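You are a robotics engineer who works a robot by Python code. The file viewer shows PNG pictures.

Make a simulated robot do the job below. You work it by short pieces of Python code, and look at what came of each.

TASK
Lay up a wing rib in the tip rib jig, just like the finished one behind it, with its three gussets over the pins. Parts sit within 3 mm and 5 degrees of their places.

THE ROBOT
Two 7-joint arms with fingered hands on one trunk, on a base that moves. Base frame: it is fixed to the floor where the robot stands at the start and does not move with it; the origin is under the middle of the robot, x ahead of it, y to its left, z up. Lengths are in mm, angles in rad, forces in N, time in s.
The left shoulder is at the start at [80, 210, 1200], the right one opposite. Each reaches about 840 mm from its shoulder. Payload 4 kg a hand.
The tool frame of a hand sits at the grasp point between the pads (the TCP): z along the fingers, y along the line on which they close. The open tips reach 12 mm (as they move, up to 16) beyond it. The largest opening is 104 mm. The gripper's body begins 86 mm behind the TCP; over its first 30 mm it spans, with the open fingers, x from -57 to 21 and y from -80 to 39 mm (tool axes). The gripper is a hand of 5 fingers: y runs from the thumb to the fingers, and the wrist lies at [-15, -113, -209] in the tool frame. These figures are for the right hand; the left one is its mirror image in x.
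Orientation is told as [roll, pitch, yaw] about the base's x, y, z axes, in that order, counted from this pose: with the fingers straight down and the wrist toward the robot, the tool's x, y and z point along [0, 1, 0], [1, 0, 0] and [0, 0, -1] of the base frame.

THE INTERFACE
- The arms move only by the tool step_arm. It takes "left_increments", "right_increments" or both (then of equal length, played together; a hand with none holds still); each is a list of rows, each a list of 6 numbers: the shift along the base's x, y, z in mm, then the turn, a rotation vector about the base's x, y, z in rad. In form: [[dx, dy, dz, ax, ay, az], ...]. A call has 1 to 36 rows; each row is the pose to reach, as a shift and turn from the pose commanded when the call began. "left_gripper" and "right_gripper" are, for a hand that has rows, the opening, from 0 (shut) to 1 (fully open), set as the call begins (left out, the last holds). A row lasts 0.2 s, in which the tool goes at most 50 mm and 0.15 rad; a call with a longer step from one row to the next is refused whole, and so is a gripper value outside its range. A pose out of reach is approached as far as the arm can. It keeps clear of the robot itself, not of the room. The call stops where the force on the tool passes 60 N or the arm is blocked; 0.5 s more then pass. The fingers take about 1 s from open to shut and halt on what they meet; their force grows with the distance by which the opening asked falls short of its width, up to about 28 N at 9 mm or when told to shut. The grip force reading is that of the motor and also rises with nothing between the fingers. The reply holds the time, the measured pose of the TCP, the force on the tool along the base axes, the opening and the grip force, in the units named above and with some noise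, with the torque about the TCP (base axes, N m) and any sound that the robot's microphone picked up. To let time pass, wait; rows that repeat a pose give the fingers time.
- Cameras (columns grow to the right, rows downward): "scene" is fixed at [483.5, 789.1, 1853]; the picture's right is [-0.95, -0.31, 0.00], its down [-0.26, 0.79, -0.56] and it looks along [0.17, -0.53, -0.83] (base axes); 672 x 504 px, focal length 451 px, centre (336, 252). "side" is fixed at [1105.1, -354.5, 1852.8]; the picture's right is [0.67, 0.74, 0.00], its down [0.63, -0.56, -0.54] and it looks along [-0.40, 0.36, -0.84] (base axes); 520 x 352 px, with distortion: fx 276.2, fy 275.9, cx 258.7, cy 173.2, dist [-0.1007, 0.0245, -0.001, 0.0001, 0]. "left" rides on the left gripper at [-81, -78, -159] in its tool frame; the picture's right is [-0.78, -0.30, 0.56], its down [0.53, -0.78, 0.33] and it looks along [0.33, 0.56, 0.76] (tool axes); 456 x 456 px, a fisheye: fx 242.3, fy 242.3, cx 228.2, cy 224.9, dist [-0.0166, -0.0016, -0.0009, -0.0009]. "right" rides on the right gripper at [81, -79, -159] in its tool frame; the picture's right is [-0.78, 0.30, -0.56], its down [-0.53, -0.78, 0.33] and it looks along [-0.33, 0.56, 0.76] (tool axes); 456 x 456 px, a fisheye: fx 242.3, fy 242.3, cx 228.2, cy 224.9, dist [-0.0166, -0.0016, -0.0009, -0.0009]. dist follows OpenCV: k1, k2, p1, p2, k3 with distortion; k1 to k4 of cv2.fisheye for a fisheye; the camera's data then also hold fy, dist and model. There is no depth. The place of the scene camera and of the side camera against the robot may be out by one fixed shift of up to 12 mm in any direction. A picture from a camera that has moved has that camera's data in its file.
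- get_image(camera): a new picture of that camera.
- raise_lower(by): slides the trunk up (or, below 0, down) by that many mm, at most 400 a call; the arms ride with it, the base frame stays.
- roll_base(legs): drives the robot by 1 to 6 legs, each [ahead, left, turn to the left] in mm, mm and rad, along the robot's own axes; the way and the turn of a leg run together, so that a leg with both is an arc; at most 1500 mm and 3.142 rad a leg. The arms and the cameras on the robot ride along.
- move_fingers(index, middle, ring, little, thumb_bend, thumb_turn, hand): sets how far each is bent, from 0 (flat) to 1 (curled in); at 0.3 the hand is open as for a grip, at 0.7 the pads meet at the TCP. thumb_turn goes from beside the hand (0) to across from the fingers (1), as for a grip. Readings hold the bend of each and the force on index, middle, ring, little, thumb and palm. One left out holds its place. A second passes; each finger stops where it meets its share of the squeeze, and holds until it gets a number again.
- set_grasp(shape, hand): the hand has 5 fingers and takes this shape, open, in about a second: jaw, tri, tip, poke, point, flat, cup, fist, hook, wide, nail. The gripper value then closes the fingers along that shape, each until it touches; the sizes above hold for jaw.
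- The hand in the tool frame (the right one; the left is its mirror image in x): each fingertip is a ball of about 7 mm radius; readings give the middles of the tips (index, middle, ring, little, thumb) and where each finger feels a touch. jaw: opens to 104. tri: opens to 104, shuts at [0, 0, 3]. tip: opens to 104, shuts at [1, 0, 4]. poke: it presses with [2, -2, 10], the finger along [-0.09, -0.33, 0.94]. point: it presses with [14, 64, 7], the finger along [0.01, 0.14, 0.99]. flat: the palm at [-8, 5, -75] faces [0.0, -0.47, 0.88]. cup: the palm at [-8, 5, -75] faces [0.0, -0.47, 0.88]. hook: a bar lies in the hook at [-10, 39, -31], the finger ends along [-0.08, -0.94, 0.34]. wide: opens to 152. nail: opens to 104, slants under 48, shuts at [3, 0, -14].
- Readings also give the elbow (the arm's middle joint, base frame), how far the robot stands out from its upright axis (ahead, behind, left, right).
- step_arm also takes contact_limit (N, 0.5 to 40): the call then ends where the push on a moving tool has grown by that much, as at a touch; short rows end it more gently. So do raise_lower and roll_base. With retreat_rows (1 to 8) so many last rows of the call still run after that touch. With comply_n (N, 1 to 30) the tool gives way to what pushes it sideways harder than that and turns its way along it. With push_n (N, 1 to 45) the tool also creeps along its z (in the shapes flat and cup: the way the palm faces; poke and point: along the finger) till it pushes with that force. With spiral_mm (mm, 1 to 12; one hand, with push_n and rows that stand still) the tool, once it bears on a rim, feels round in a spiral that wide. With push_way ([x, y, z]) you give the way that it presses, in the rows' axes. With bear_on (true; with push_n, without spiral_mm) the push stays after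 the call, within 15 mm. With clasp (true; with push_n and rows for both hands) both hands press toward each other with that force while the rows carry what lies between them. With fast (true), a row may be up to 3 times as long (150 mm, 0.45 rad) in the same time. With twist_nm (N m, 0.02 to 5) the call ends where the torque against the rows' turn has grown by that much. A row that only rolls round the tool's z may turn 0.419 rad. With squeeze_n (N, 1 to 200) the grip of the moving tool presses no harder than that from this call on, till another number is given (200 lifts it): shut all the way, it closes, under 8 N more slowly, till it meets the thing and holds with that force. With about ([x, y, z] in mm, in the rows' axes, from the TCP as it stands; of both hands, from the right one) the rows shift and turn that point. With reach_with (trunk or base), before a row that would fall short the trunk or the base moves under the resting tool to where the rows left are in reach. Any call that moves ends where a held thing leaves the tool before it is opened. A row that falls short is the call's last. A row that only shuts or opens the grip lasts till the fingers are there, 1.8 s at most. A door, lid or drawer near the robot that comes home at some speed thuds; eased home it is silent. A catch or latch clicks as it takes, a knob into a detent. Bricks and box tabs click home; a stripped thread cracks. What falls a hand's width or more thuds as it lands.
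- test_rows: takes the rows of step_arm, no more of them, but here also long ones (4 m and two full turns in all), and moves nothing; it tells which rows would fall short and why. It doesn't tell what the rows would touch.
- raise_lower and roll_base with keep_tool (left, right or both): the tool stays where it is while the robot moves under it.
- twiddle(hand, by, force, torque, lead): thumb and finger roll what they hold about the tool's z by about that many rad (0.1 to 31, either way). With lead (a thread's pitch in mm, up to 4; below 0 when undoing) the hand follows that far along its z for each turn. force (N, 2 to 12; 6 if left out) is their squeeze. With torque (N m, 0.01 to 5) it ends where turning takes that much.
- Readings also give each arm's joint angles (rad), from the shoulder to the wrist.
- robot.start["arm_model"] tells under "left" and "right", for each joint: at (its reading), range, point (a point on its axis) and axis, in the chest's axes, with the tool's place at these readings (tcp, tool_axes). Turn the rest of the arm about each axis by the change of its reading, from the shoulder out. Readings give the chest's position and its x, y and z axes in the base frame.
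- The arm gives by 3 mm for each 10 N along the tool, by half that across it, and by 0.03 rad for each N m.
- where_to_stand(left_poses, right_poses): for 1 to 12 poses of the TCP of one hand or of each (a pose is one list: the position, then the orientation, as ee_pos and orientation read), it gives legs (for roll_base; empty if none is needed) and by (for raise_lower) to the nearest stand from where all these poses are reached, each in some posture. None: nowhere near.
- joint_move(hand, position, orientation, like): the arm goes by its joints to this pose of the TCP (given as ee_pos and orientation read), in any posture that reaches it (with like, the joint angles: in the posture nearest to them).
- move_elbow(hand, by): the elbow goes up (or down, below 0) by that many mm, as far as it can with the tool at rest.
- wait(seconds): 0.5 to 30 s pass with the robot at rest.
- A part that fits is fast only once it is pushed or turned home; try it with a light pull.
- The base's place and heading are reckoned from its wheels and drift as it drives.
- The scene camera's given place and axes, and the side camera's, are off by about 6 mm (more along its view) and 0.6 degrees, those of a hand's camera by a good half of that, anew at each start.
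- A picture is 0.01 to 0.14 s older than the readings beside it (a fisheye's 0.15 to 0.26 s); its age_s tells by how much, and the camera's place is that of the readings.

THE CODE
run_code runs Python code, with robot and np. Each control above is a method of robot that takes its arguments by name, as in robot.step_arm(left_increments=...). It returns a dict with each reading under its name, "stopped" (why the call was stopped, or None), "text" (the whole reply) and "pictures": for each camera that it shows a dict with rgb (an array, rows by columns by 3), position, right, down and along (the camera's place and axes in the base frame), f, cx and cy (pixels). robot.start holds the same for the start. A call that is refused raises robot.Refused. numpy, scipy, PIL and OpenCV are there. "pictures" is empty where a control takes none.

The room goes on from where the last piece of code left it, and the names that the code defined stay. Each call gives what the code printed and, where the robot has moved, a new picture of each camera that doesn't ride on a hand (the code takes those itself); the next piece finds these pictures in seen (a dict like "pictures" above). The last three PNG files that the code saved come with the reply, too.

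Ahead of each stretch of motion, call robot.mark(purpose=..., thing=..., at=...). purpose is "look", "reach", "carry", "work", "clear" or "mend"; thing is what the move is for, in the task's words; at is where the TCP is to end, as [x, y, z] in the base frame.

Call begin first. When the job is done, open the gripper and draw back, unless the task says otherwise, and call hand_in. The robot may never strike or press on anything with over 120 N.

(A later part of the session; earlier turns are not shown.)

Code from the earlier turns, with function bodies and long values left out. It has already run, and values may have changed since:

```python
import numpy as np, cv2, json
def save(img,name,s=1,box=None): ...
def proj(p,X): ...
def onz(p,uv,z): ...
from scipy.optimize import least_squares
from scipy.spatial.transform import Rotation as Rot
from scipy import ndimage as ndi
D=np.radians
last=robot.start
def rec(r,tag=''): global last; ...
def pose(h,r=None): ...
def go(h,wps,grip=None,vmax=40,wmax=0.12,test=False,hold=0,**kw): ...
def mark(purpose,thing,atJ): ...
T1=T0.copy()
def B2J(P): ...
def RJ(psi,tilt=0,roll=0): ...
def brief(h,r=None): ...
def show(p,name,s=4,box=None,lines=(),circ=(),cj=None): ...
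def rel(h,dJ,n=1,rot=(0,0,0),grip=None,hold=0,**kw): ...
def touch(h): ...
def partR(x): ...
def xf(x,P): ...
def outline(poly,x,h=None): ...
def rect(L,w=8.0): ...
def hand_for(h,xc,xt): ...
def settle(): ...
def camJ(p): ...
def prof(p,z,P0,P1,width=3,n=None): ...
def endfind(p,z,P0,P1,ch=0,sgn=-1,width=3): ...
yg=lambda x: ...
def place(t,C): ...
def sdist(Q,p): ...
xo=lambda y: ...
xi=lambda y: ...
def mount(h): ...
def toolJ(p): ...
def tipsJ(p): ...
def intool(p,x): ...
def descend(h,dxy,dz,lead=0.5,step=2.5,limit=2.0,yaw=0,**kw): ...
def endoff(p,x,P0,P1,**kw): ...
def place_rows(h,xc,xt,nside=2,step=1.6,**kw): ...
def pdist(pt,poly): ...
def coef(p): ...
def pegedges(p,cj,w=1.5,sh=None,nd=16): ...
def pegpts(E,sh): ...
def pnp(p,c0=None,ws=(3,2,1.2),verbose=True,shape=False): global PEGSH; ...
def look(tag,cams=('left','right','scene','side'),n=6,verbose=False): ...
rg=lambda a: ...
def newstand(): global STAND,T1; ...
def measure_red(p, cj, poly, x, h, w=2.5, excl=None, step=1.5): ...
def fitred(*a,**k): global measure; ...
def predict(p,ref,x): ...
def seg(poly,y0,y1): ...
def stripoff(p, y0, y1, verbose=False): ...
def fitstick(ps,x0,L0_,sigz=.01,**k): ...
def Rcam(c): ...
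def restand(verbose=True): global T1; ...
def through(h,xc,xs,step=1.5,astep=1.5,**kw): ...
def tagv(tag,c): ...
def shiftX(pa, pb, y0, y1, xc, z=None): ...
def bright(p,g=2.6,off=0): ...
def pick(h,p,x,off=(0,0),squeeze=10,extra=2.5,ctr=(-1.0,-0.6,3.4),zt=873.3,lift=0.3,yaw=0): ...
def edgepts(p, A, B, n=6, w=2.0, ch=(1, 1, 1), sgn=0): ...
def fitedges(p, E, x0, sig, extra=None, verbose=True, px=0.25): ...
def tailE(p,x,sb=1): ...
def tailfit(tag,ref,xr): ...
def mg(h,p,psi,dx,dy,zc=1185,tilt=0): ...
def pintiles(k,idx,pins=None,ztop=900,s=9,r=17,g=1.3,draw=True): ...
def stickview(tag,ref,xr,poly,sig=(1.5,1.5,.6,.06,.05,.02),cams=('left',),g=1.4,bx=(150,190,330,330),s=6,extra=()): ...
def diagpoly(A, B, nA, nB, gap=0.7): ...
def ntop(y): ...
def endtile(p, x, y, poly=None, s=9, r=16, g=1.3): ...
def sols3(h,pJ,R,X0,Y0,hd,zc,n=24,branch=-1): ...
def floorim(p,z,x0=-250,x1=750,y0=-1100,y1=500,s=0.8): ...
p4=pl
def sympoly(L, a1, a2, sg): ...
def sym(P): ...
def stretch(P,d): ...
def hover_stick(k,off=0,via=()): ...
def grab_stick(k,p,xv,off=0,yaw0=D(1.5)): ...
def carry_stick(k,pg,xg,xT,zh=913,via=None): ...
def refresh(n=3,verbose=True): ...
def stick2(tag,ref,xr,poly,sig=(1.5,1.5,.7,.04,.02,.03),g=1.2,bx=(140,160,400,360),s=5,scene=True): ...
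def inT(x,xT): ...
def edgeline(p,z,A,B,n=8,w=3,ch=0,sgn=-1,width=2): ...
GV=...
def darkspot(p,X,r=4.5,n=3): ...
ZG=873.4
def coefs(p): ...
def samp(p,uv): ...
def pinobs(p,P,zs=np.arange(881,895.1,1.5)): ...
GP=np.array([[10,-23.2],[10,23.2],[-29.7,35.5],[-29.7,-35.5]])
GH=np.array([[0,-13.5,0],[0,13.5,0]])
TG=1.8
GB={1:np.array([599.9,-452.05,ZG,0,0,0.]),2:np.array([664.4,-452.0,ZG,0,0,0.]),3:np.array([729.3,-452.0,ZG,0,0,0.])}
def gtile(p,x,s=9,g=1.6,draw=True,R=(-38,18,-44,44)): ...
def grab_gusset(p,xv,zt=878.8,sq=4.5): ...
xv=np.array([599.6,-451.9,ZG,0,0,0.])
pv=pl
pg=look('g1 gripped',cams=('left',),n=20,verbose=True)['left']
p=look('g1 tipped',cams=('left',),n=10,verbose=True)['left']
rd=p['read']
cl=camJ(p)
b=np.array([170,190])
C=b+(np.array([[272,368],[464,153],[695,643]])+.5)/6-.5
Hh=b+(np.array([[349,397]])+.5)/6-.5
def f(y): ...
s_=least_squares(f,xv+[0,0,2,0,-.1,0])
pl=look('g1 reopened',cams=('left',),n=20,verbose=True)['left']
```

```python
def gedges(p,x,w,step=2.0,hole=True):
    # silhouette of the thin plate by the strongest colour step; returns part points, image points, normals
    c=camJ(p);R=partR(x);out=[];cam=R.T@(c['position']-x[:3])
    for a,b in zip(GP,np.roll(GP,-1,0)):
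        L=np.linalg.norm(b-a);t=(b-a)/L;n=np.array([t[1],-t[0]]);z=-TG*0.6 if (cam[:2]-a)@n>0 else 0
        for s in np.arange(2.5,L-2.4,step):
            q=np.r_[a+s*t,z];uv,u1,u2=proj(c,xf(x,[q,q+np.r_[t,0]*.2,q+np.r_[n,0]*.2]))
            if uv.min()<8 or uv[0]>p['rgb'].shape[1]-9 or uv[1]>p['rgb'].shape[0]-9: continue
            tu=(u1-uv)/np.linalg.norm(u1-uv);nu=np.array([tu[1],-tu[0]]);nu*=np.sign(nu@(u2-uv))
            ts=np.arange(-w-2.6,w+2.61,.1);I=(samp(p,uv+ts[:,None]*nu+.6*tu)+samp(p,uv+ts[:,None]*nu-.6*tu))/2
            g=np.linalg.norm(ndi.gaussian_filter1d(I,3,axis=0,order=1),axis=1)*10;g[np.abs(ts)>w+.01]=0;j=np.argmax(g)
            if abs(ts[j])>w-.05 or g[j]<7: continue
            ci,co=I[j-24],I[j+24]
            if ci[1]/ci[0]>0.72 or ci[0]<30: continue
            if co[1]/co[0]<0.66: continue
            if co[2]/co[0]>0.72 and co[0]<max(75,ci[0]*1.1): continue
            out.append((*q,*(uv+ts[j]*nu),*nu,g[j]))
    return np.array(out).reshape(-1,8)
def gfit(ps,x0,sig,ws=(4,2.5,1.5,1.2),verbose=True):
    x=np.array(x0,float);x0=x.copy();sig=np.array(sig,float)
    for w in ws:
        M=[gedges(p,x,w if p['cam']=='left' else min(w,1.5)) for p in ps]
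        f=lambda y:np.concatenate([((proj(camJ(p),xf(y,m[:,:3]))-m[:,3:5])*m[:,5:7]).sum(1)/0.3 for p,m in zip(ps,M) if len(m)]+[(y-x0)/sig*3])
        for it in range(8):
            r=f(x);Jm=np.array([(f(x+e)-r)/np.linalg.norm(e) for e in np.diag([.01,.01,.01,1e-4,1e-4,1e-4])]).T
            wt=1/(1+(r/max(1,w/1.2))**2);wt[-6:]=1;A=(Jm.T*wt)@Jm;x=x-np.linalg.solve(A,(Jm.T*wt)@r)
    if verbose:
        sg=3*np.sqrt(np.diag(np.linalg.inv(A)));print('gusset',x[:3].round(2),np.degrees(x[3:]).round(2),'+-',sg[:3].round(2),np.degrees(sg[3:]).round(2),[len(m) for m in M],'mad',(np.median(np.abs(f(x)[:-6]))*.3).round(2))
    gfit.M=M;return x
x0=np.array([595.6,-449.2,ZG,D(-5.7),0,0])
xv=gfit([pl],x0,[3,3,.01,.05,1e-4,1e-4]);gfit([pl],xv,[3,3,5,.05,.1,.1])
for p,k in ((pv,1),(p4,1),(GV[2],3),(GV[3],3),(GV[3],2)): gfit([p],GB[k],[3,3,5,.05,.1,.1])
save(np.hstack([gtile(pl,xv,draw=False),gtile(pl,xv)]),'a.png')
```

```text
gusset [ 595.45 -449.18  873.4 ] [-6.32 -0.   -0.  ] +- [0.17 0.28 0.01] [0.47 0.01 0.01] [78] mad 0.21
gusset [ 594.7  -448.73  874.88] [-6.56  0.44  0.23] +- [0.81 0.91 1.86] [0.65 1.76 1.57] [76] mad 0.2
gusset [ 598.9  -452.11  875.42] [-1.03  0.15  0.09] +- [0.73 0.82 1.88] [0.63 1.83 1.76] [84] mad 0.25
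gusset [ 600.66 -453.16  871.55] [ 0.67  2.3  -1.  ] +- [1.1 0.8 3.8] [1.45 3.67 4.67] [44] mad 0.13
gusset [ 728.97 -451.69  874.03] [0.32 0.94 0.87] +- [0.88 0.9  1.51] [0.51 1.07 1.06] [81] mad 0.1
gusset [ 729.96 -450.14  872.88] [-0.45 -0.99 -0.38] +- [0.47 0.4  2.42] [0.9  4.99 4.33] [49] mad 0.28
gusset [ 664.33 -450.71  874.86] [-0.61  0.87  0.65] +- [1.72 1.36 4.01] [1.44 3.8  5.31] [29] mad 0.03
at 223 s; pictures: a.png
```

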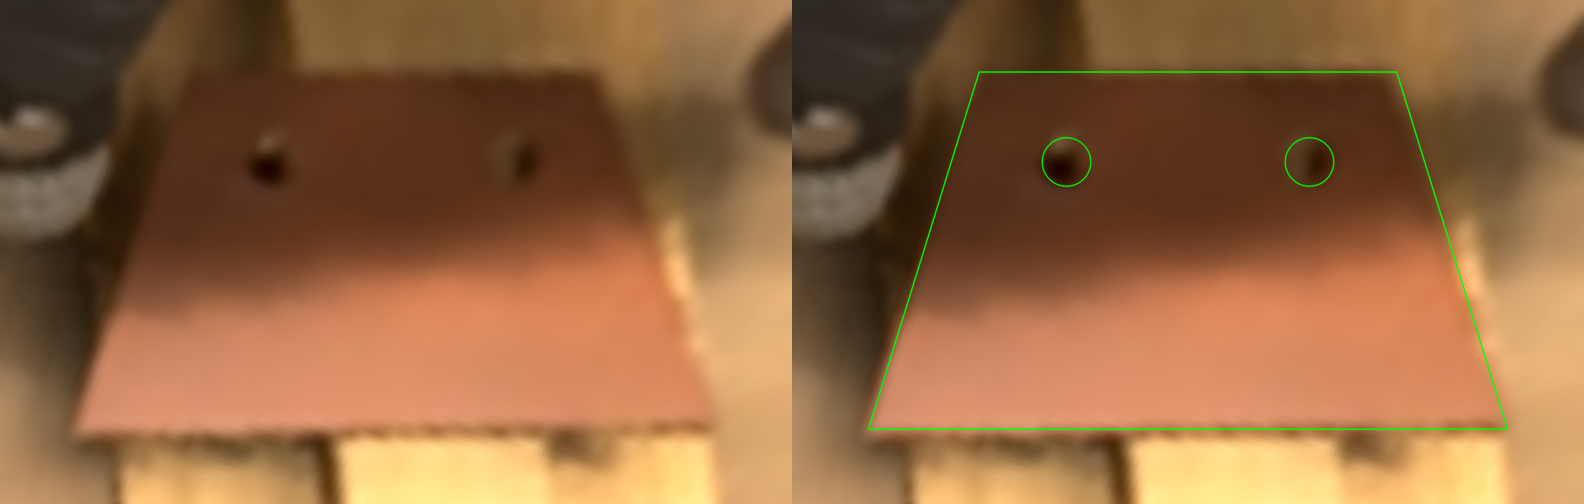

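```python
def to_gusset(p,xv,zt=877.0,xo_=-0.8,roll=-1.6,n=3,hold=1):
    t,R=toolJ(p);Rt=Rot.from_euler('z',xv[3]).as_matrix()@Rot.from_euler('x',D(roll+0.25)).as_matrix()@np.array([[1,0,0],[0,-1,0],[0,0,-1.]])
    tt=xf(xv,[[xo_,0,0]])[0]-Rt@np.array([-0.3,0.5,3]);tt[2]=zt;d=tt-t;rv=Rot.from_matrix(Rt@R.T).as_rotvec();print(d.round(1),np.degrees(rv).round(1))
    Rz=Rot.from_euler('z',T1[3]).as_matrix();rows=[]
    for i in range(n):
        s=np.sin(np.pi/2*(i+1)/n);s2=min(1,(i+1)/n/0.65);rows.append(np.r_[Rz@(d*[s2,s2,s]),Rz@rv*s2])
    rec(robot.step_arm(left_increments=np.round(rows+[rows[-1]]*hold,4).tolist()));brief('left')
xv[3]=D(-6.1)
to_gusset(pl,xv,hold=2)
pl=look('g1 low',cams=('left',),n=20,verbose=True)['left'];print(toolJ(pl)[0],tipsJ(pl)[[0,4]]-[0,0,1.3],last['left_mean force'])
x=gfit([pl],xv,[3,3,.01,.05,1e-4,1e-4]);print(((tipsJ(pl)[[0,4]]-x[:3])@partR(x)).round(1))
save(show(bright(pl,1.6),None,6,box=(170,190,320,330),lines=outline(GP,x,TG)[:1],circ=[(q-[0,0,1.3],7.3) for q in tipsJ(pl)[[0,4]]]),'b.png')
```

```text
[-3.5  2.2 -4.5] [-1.6  0.2 -6.2]
left t 224.3 J [ 593.2 -448.2  877.1] ori [ -0.23  -1.32 -96.18] F [0.3, -0.3, 0.4] open 71.1 grip 0.1 stop None
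   q [0.271, 1.272, -1.618, 1.381, 1.705, -0.923, -0.71] elbowJ [ 510.  -51. 1111.] chest [246.0, -320.1, 1195.9]
   tips [[-0.1, 42.5, 4.3], [9.0, -3.1, -47.1], [25.4, -6.4, -55.8], [36.1, -7.9, -61.4], [0.1, -44.3, 2.7]] ff [0.0, 0.0, 0.1, 0.0, 0.0, 0.0]
left g1 low pegs 7 pts 59 mad 0.11 [-0.28  0.98  0.74] [-0.8 -1.3 -0.7] 0.08
[ 594.894 -448.175  876.259] [[ 590.118 -490.487  871.555]
 [ 599.822 -404.217  871.327]] [-0.07, -0.07, 0.46]
gusset [ 595.26 -449.13  873.4 ] [-6.57 -0.   -0.  ] +- [0.16 0.31 0.01] [0.44 0.01 0.01] [76] mad 0.22
[[ -0.4 -41.7  -0.5]
 [ -0.6  45.1  -0.8]]
at 224 s; pictures: scene, side, b.png
```

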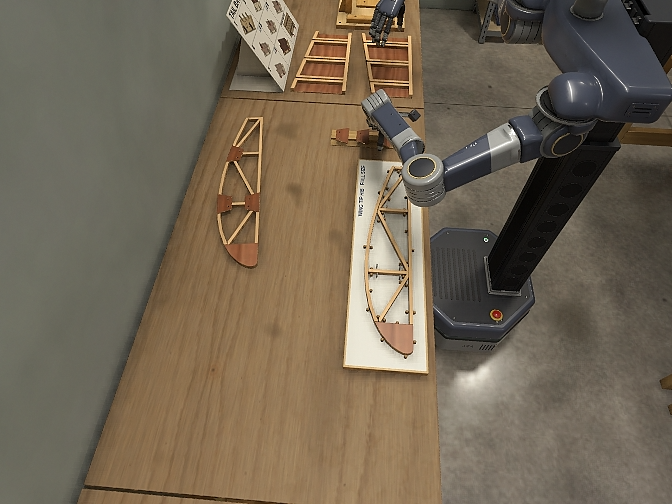

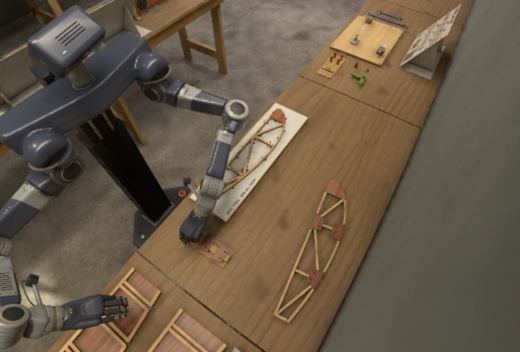

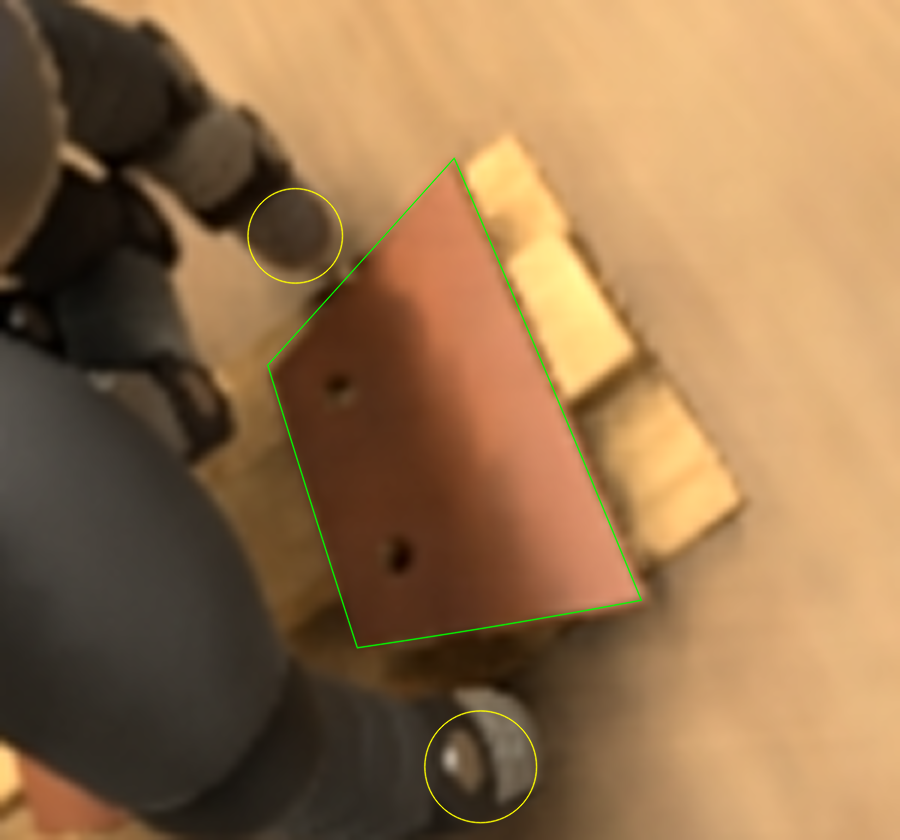

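```python
xv=x.copy()
rel('left',[0,0,0],1,hold=1,grip=0.0,squeeze_n=4.5);brief('left');touch('left')
pg=look('g1 gripped2',cams=('left',),n=20,verbose=True)['left'];print(toolJ(pg)[0])
xg=gfit([pg],xv,[3,3,3,.08,.06,.06]);print(((tipsJ(pg)[[0,4]]-xg[:3])@partR(xg)).round(1))
save(show(bright(pg,1.6),None,6,box=(170,190,320,330),lines=outline(GP,xg,TG)[:1]),'b.png')
```

```text
left t 225.8 J [ 593.2 -448.1  877.1] ori [ -0.23  -1.32 -96.18] F [-0.3, -0.5, 0.6] open 42.4 grip 4.4 stop None
   q [0.271, 1.272, -1.618, 1.381, 1.705, -0.923, -0.71] elbowJ [ 510.  -51. 1111.] chest [245.9, -320.0, 1195.9]
   tips [[-0.5, 25.0, 3.1], [9.2, -3.4, -50.6], [24.3, -6.1, -59.5], [35.4, -8.3, -65.3], [-0.9, -28.0, 2.0]] ff [0.0, 0.0, 0.0, 0.1, 0.1, 0.0]
['left_mean force: [-0.09, 0.42, -0.11]', 'left_ft_torque: [0.02, 0.0, 0.01]'] []
left g1 gripped2 pegs 7 pts 58 mad 0.11 [-0.24  0.72  1.14] [-0.6 -1.4 -0.7] 0.08
[ 594.901 -447.954  875.984]
gusset [ 597.67 -447.99  874.38] [-6.93 -0.56 -0.57] +- [1.23 1.74 2.61] [3.05 3.27 3.05] [4] mad 0.13
[[ -3.  -25.3  -1.2]
 [ -4.   27.7  -0.7]]
at 227 s; pictures: scene, side, b.png
```

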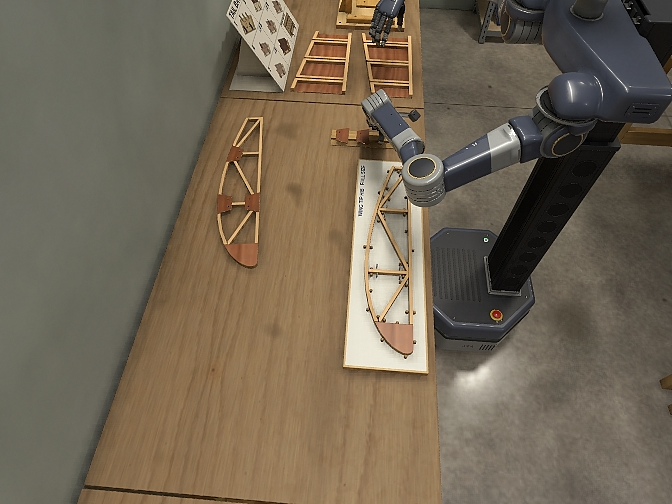

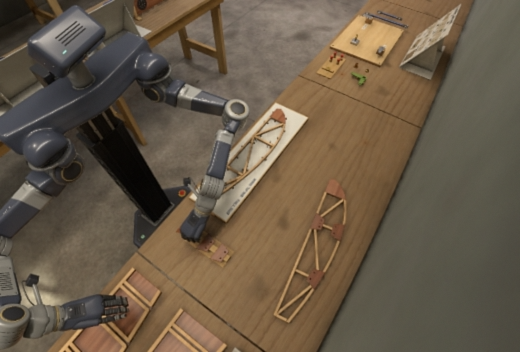

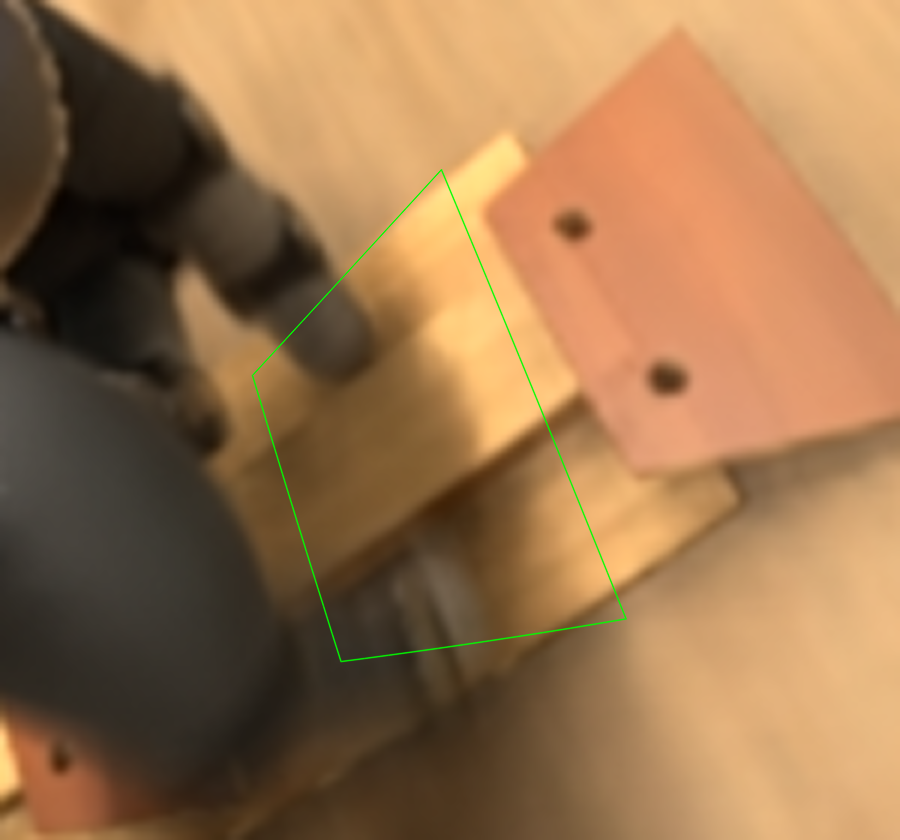

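```python
v=look('g1 slipped',cams=('left','right','scene','side'),n=8,verbose=True);p=v['left'];rd=p['read']
print({k:rd[k] for k in ('time_s','left_opening','left_fingertips','left_finger forces','left_bend','left_grasp_force')}, rd.get('left_touch'))
print([l for l in last['text'].split('\n') if 'sound' in l or 'hear' in l])
save(show(bright(p,1.4),None,5,box=(170,150,370,330)),'a.png')
vs=v['scene'];uv=proj(camJ(vs),[560,-450,870])[0].astype(int)
pr=v['right'];u2=proj(camJ(pr),[570,-450,870])[0].astype(int)
save(np.hstack([show(vs,None,10,box=(uv[0]-45,uv[1]-35,uv[0]+35,uv[1]+35)),show(pr,None,10,box=(u2[0]-40,u2[1]-35,u2[0]+40,u2[1]+35))]),'b.png')
```

```text
left g1 slipped pegs 7 pts 60 mad 0.1 [-0.17  0.97  1.07] [-1.2 -1.7 -1.5] 0.07
few pegs
{'time_s': 225.8, 'left_opening': 42.4, 'left_fingertips': [[-0.5, 25.0, 3.1], [9.2, -3.4, -50.6], [24.3, -6.1, -59.5], [35.4, -8.3, -65.3], [-0.9, -28.0, 2.0]], 'left_finger forces': [0.0, 0.0, 0.0, 0.1, 0.1, 0.0], 'left_bend': [0.56, 0.95, 0.98, 0.98, 0.53, 1.0], 'left_grasp_force': 4.4} None
[]
at 227 s; pictures: a.png, b.png
```

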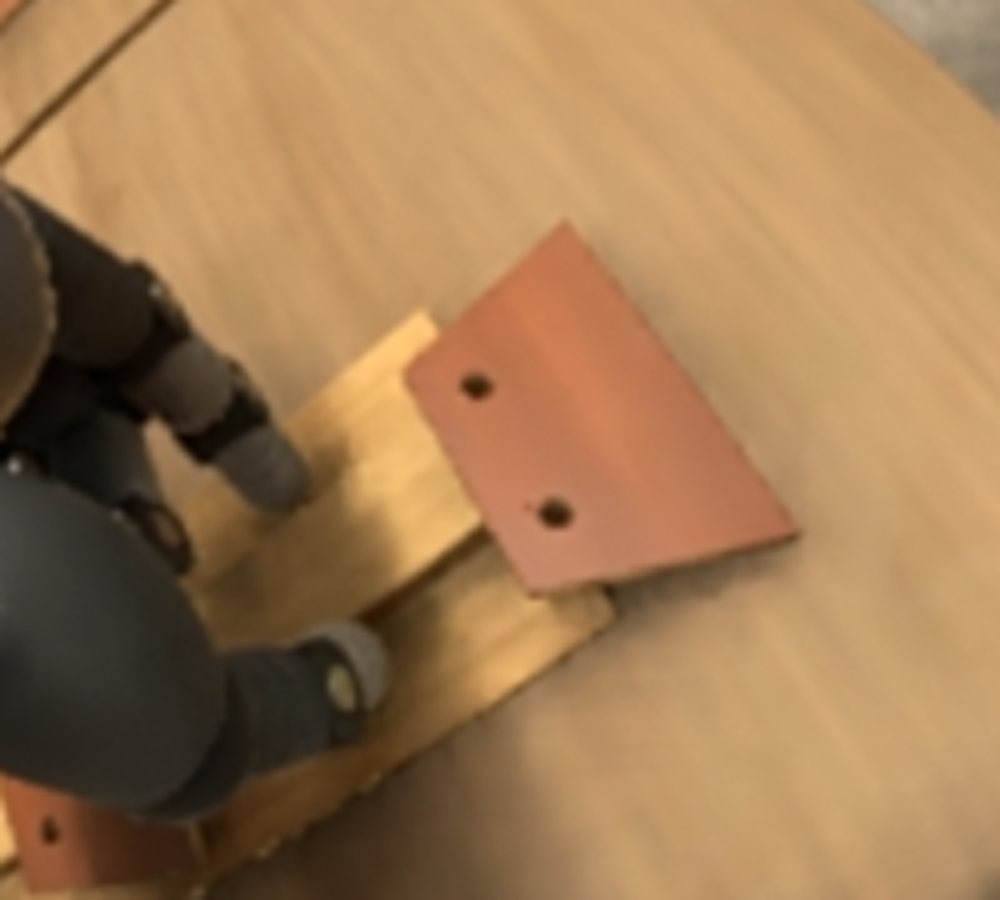

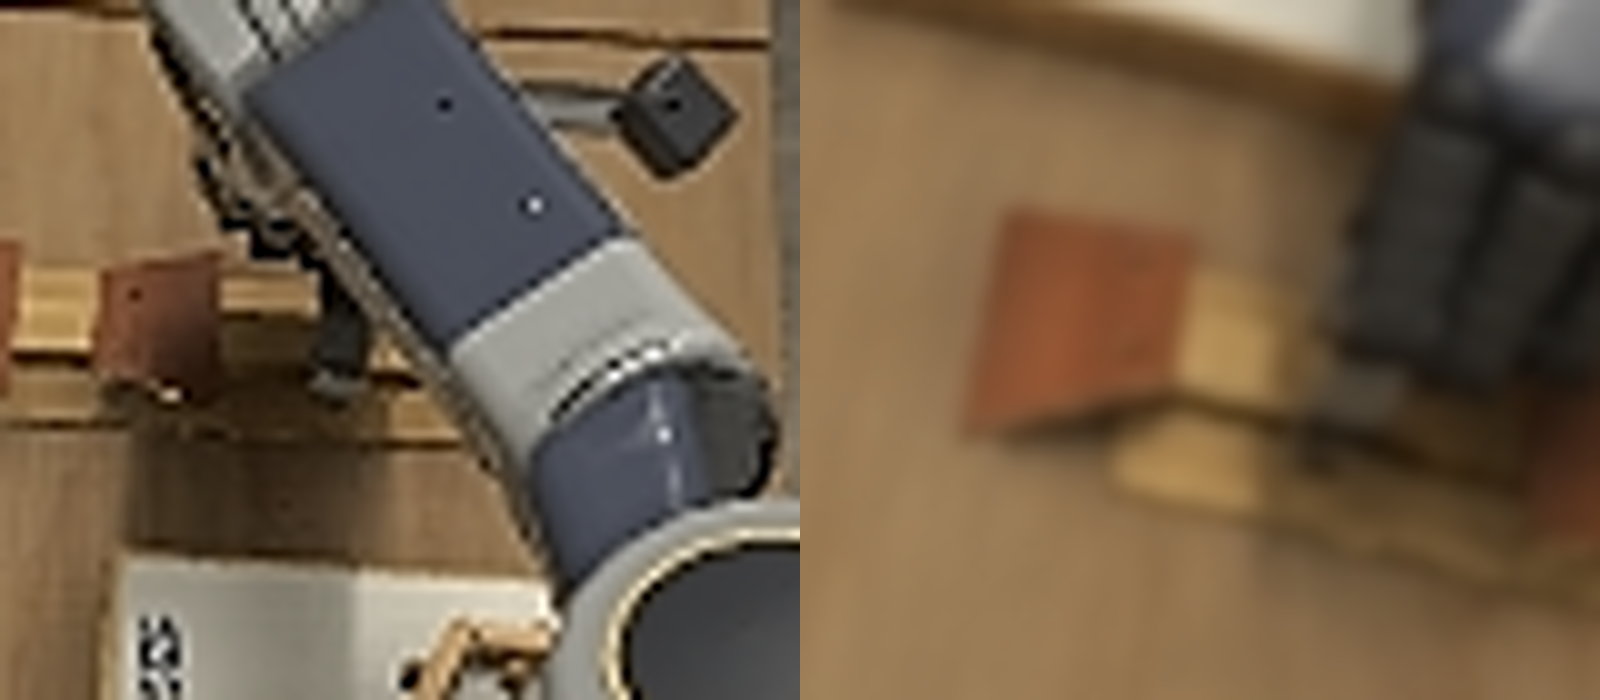

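```python
pl=look('g1 leaning',cams=('left',),n=24,verbose=True)['left'];cl=camJ(pl);b=np.array([170,150])
C=b+(np.array([[402,372],[530,597],[801,535],[566,219]])+.5)/5-.5;Hh=b+(np.array([[476,386],[555,513]])+.5)/5-.5
def f(y): return np.r_[(proj(cl,xf(y,np.c_[GP,np.zeros(4)]))-C).ravel(),(proj(cl,xf(y,GH))-Hh).ravel(),(xf(y,np.c_[GP[2:],np.zeros(2)])[:,2]-861.8)*2]
s_=least_squares(f,np.array([555,-452,870,0,0,-.3]));print(s_.x[:3],np.degrees(s_.x[3:]),s_.fun.round(1))
xl=gfit([pl],s_.x,[2,2,.5,.03,.02,.05],ws=(2,1.5,1.2));print(xf(xl,np.c_[GP,np.zeros(4)]).round(1))
save(show(bright(pl,1.4),None,5,box=(170,150,370,330),lines=outline(GP,xl,TG)[:1]),'a.png')
# rack corners
cv_=camJ(pv);p2=tagv('g1 low','left');print('rail near end',onz(camJ(p2),np.array([170,190])+(np.array([[556,232],[636,352]])+.5)/6-.5,871.6).round(1))
print('base corners',onz(camJ(p2),np.array([170,190])+(np.array([[510,130],[744,503]])+.5)/6-.5,863.5).round(1))
for nm,P,q in (('pickA',(654,-452,870),0),('pickA',(654,-452,870),180),('pickB',(719,-452,870),0),('pickB',(719,-452,870),180),('G1',(530,51,890),0),('G2',(607,51,890),0),('G2',(607,51,890),182),('G3',(589,-144,890),-12),('G3',(589,-144,890),168),('lean',(545,-452,865),0),('lean',(545,-452,865),180)):
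    o=[]
    for X0,Y0,hd,zc in ((160,-360,0,1195),(160,-360,0,1300),(240,-360,0,1300),(240,-200,0,1300),(300,-100,0,1300)):
        s=sols3('left',P,RJ(q),X0,Y0,hd,zc,n=72);o.append(None if s is None else (round(float(s[2]),2),round(float(s[0][6]),1),int(s[1][2])))
    print(nm,q,o)
```

```text
left g1 leaning pegs 7 pts 60 mad 0.11 [-0.16  0.97  1.07] [-1.2 -1.7 -1.4] 0.07
[ 552.65  -446.023  872.038] [ -0.495  -0.039 -20.14 ] [-0.6 -0.1 -0.2 -0.1 -0.4 -0.4  0.4  0.2  0.4  0.   0.5  0.3 -0.   0.1]
gusset [ 552.53 -446.2   872.18] [ -0.07  -0.01 -18.79] +- [0.2  0.31 0.45] [0.35 0.63 1.28] [90] mad 0.19
[[ 562.  -469.4  875.4]
 [ 562.  -423.   875.4]
 [ 524.5 -410.7  862.6]
 [ 524.4 -481.7  862.6]]
rail near end [[ 555.2 -461.2  871.6]
 [ 554.7 -439.2  871.6]]
base corners [[ 554.4 -485.8  863.5]
 [ 554.6 -416.5  863.5]]
pickA 0 [(0.7, 1.7, 1153), (0.84, 0.7, 1027), (0.7, 0.9, 1009), (0.7, 1.2, 1074), None]
pickA 180 [None, None, (0.17, -2.6, 1150), None, None]
pickB 0 [(0.8, 0.4, 991), (0.91, 0.6, 1061), (0.82, 0.7, 1024), (0.43, 1.1, 1137), None]
pickB 180 [None, None, None, None, None]
G1 0 [(0.55, -2.1, 1215), (0.58, -0.9, 1000), (0.39, -1.2, 1007), (0.01, -1.8, 1159), (-0.27, 2.3, 1193)]
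G2 0 [(0.64, -1.8, 1188), (0.71, -0.6, 1005), (0.57, -0.9, 1000), (0.33, -1.3, 1104), (0.05, 1.6, 1152)]
G2 182 [(0.34, 2.5, 1227), (0.4, 2.6, 1247), (0.52, 2.3, 1246), (0.48, 2.5, 1251), (0.53, -2.2, 1226)]
G3 -12 [(0.48, 0.4, 984), (0.65, -1.1, 1068), (0.26, -1.4, 1111), (0.4, 1.2, 1086), (0.49, 1.1, 1013)]
G3 168 [(0.41, 2.5, 1244), (0.44, 2.6, 1257), (0.51, 2.4, 1241), (0.5, -2.4, 1248), (0.59, -2.1, 1230)]
lean 0 [(0.58, 2.1, 1190), (0.66, 1.0, 1004), (0.49, 1.2, 1000), (0.63, 2.1, 1201), (0.16, 1.6, 1179)]
lean 180 [(0.43, -2.2, 1184), (0.45, -2.4, 1206), (0.64, -2.1, 1205), None, None]
at 227 s; pictures: a.png
```

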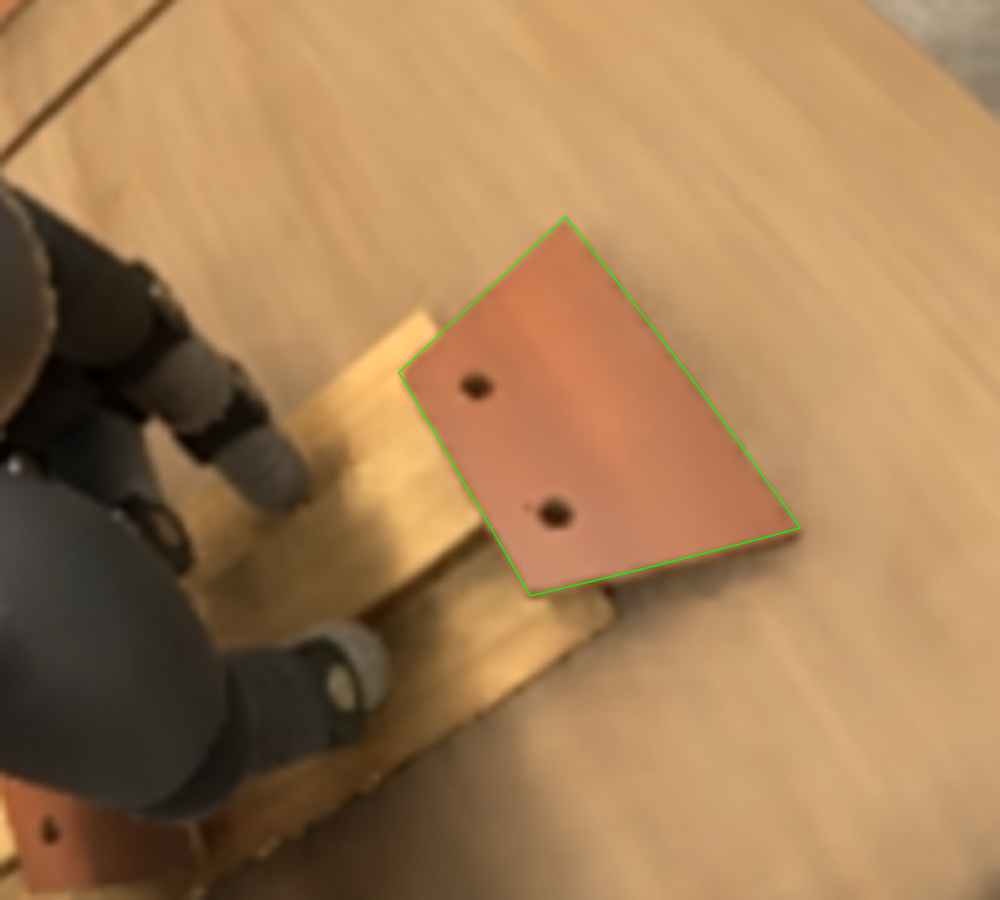

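```python
mark('mend','gusset',[600,-450,915])
r=rel('left',[0,0,0],1,grip=0.5)
p0,R0_=pose('left');pj=B2J(p0)
r=go('left',[(pj+[0,0,18],R0_,10),(pj+[8,0,42],RJ(-88),16)])
r=rec(robot.set_grasp(shape='nail',hand='left'));brief('left')
mark('reach','middle gusset',[655,-452,880])
wp=[(np.array([650,-452,916]),RJ(-8),30),(np.array([654.6,-452,902]),RJ(0),10)]
r=go('left',wp,grip=0.45,hold=2,squeeze_n=5);brief('left');print(last['left_bend'])
v=look('g2 hover',n=20,verbose=True);pl=v['left'];pr=v['right'];print(toolJ(pl)[0],tipsJ(pl)[[0,4]])
save(show(bright(pl,1.6),None,6,box=(160,190,320,330),lines=outline(GP,GB[2],TG)[:1]),'a.png')
u2=proj(camJ(pr),[654,-452,900])[0].astype(int);save(show(bright(pr,1.4),None,10,box=(u2[0]-45,max(0,u2[1]-50),u2[0]+45,u2[1]+30)),'b.png')
vs=v['scene'];uv=proj(camJ(vs),[654,-452,900])[0].astype(int);save(show(vs,None,10,box=(uv[0]-40,uv[1]-45,uv[0]+50,uv[1]+30)),'c.png')
```

```text
left t 230.6 J [ 601.3 -447.2  917.9] ori [ -0.06  -0.34 -88.16] F [0.1, 0.3, 0.6] open 92.3 grip 0.0 stop None
   q [0.283, 1.386, -1.606, 1.464, 1.656, -0.913, -0.449] elbowJ [ 516.  -48. 1142.] chest [245.2, -320.1, 1194.8]
   tips [[0.3, 57.1, 2.4], [9.1, -3.4, -47.5], [24.7, -6.9, -54.9], [36.2, -7.9, -62.2], [-0.7, -60.7, 2.2]] ff [0.1, 0.0, 0.0, 0.0, 0.0, 0.0]
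left t 234.3 J [ 653.7 -453.6  903.6] ori [0.23 0.46 0.08] F [0.1, 1.1, -0.2] open 48.1 grip 0.1 stop None
   q [-0.04, 1.428, -1.707, 1.435, 0.798, -1.405, 1.6] elbowJ [ 540. -141. 1161.] chest [245.8, -321.6, 1197.5]
   tips [[-1.4, 31.1, -13.9], [9.1, -3.4, -47.5], [24.7, -6.9, -54.9], [36.2, -7.9, -62.2], [-1.1, -30.8, -14.0]] ff [0.1, 0.0, 0.0, 0.0, 0.1, 0.0]
[0.61, 0.93, 0.95, 0.96, 0.39, 1.0]
left g2 hover pegs 9 pts 59 mad 0.11 [ 0.99  0.24 -0.66] [-1.   0.5 -1.9] 0.03
few pegs
[ 654.1   -455.361  904.434] [[ 685.301 -456.72   918.111]
 [ 623.403 -456.56   918.649]]
at 234 s; pictures: scene, side, a.png, b.png, c.png
```

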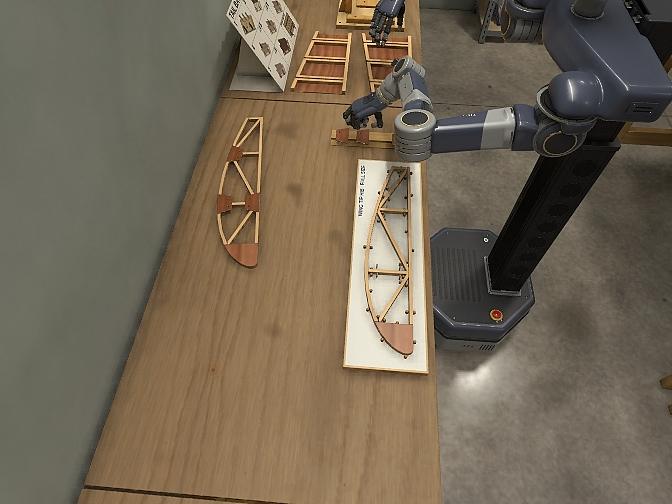

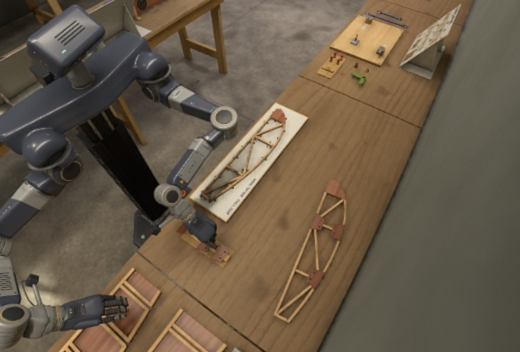

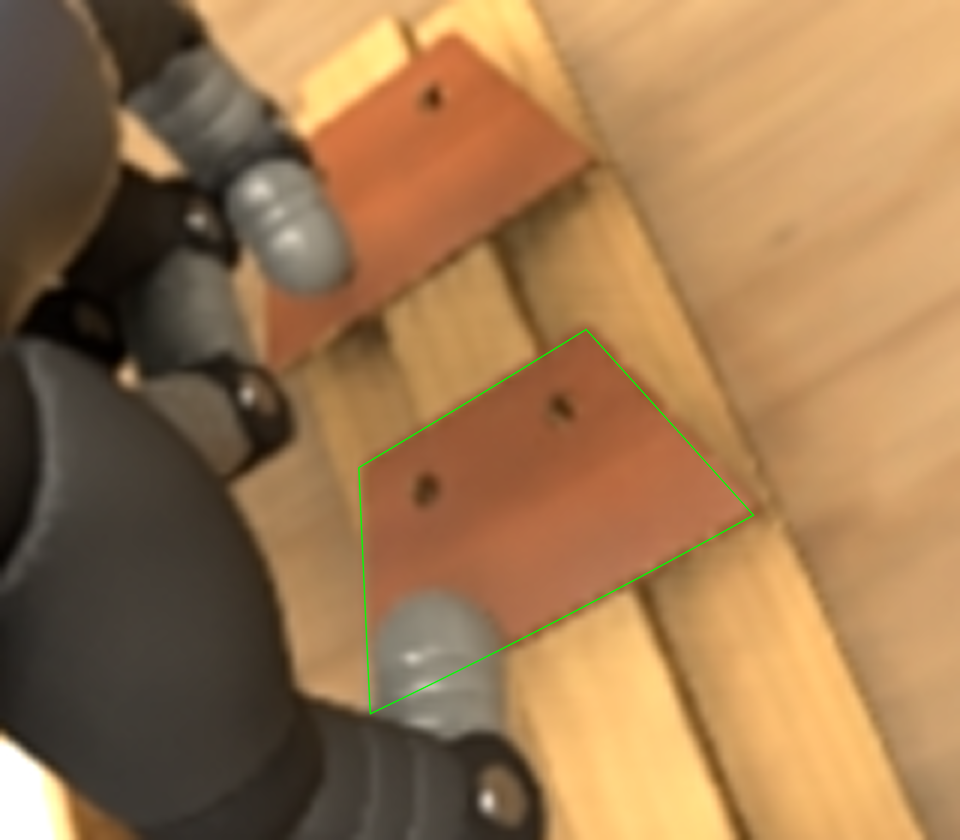

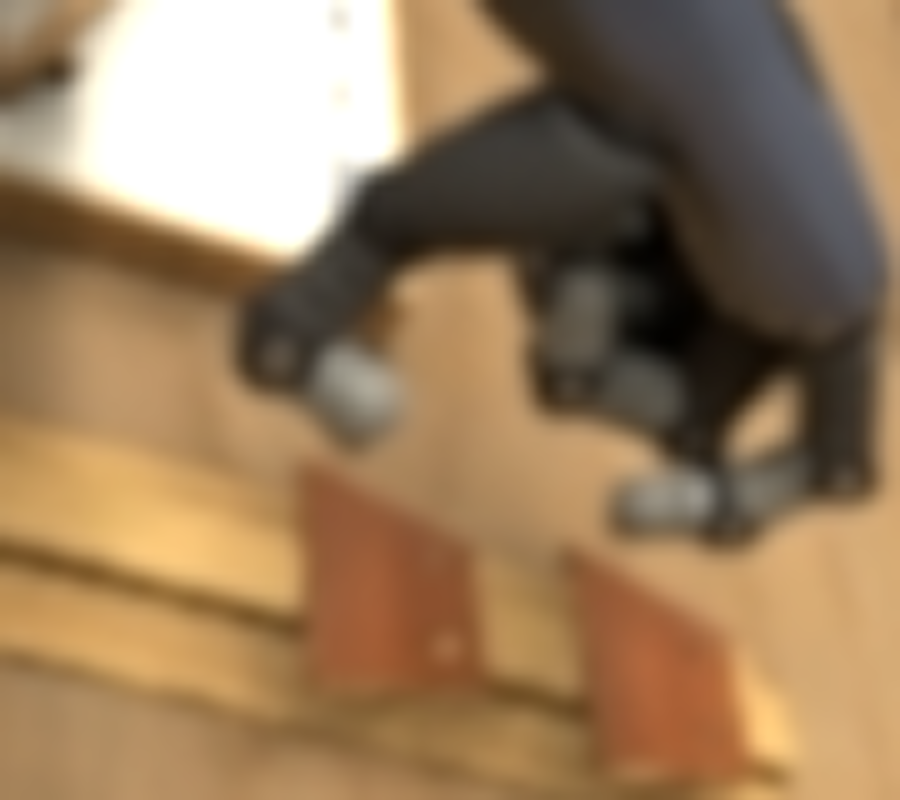

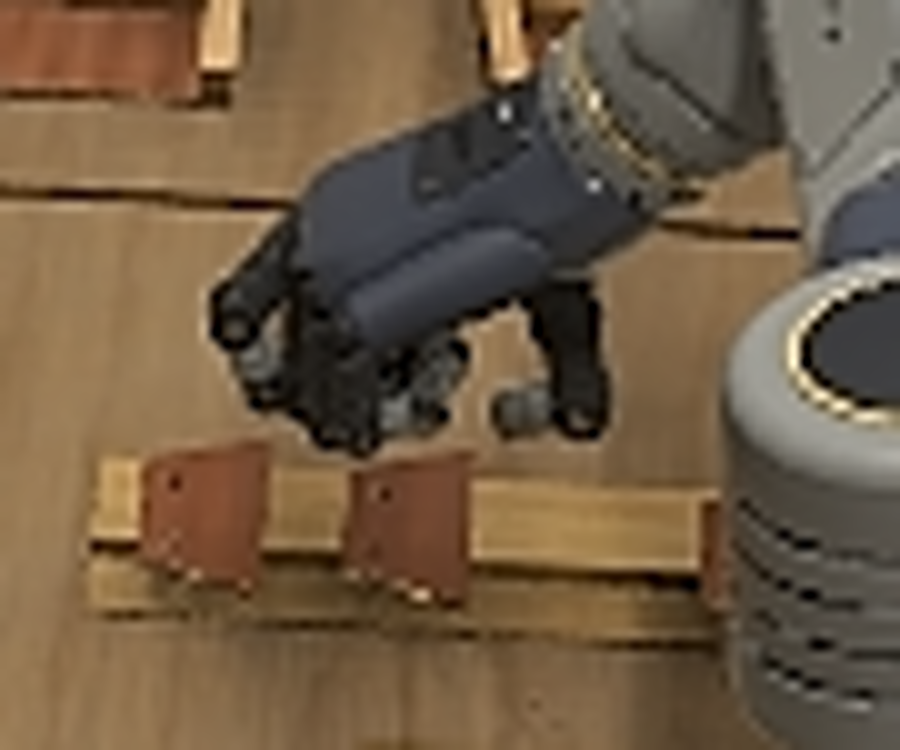

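```python
xv=gfit([pl],GB[2],[3,3,.01,.05,1e-4,1e-4]);pv=pl
def to_nail(p,xv,dz,dxo=-0.6,dyo=0.3,level=True,vz=(9,5)):
    t,R=toolJ(p);Rt=partR(xv)@np.array([[0,1,0],[1,0,0],[0,0,-1.]]);tp=np.array(p['read']['left_fingertips'])[[0,4]].mean(0)+[0,1.0,1.3]
    tt=xf(xv,[[-9.85+dxo,dyo,-TG+7.3+dz]])[0]-Rt@tp;d=tt-t;rv=Rot.from_matrix(Rt@R.T).as_rotvec();print(t.round(1),d.round(1),np.degrees(rv).round(1))
    p0,R0_=pose('left');pj=B2J(p0);Rn=Rot.from_rotvec(Rot.from_euler('z',T1[3]).apply(rv)).as_matrix()@R0_;up=partR(xv)[:,2]
    go('left',[(pj+d+up*0.4*abs(d@up),Rn,vz[0]),(pj+d,Rn,vz[1])]);brief('left')
xv[3]=(xv[3]+GB[2][3]*0)/2
to_nail(pl,xv,4.0)
r=rel('left',[0,0,0],3,push_n=3);brief('left');touch('left')
pl=look('g2 down',cams=('left',),n=16,verbose=True)['left'];print(toolJ(pl)[0],tipsJ(pl)[[0,4]])
x=gfit([pl],xv,[3,3,.01,.05,1e-4,1e-4])
save(show(bright(pl,1.6),None,6,box=(160,190,320,330),lines=outline(GP,x,TG)[:1]),'a.png')
pr=look('g2 down',cams=('right',),n=16)['right'];u2=proj(camJ(pr),[654,-452,885])[0].astype(int);save(show(bright(pr,1.4),None,10,box=(u2[0]-45,max(0,u2[1]-40),u2[0]+45,u2[1]+30)),'b.png')
```

```text
gusset [ 665.27 -452.53  873.57] [ 0.16 -0.    0.  ] +- [0.2  0.27 0.01] [0.64 0.01 0.01] [60] mad 0.17
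[ 654.1 -455.4  904.4] [ -0.4   4.4 -34. ] [-0.1 -0.4 -0. ]
left t 236.2 J [ 654.5 -449.   870.2] ori [0.34 0.   0.02] F [-1.0, -0.2, 0.1] open 48.1 grip 0.1 stop None
   q [-0.037, 1.358, -1.752, 1.41, 0.721, -1.356, 1.628] elbowJ [ 534. -139. 1140.] chest [245.8, -321.6, 1197.5]
   tips [[-1.4, 31.1, -13.9], [9.1, -3.4, -47.5], [24.7, -6.9, -54.9], [36.2, -7.9, -62.2], [-1.1, -30.8, -14.0]] ff [0.0, 0.1, 0.0, 0.1, 0.0, 0.1]
left t 237.2 J [ 654.1 -448.5  865.9] ori [0.34 0.   0.02] F [-0.7, -0.5, 0.3] open 48.1 grip 0.1 stop None
   q [-0.035, 1.351, -1.756, 1.408, 0.714, -1.351, 1.63] elbowJ [ 535. -138. 1138.] chest [245.8, -321.6, 1197.5]
   tips [[-1.4, 31.1, -13.9], [9.1, -3.4, -47.5], [24.7, -6.9, -54.9], [36.2, -7.9, -62.2], [-1.1, -30.8, -14.0]] ff [0.0, 0.0, 0.0, 0.1, 0.3, 0.0]
['left_mean force: [0.21, 0.16, -0.06]', 'left_ft_torque: [0.01, 0.0, -0.01]', 'left_touch: [-, -, -, -, [3.1, -26.5, -6.1]]'] []
left g2 down pegs 7 pts 39 mad 0.1 [-0.08 -0.82 -0.14] [-0.4 -1.3 -0.9] 0.01
[ 654.5   -450.061  866.641] [[ 685.582 -451.542  880.572]
 [ 623.682 -451.28   880.592]]
gusset [ 664.26 -452.44  873.57] [ 1.06 -0.    0.  ] +- [0.2  0.25 0.01] [0.55 0.01 0.01] [58] mad 0.18
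few pegs
at 237 s; pictures: scene, side, a.png, b.png
```

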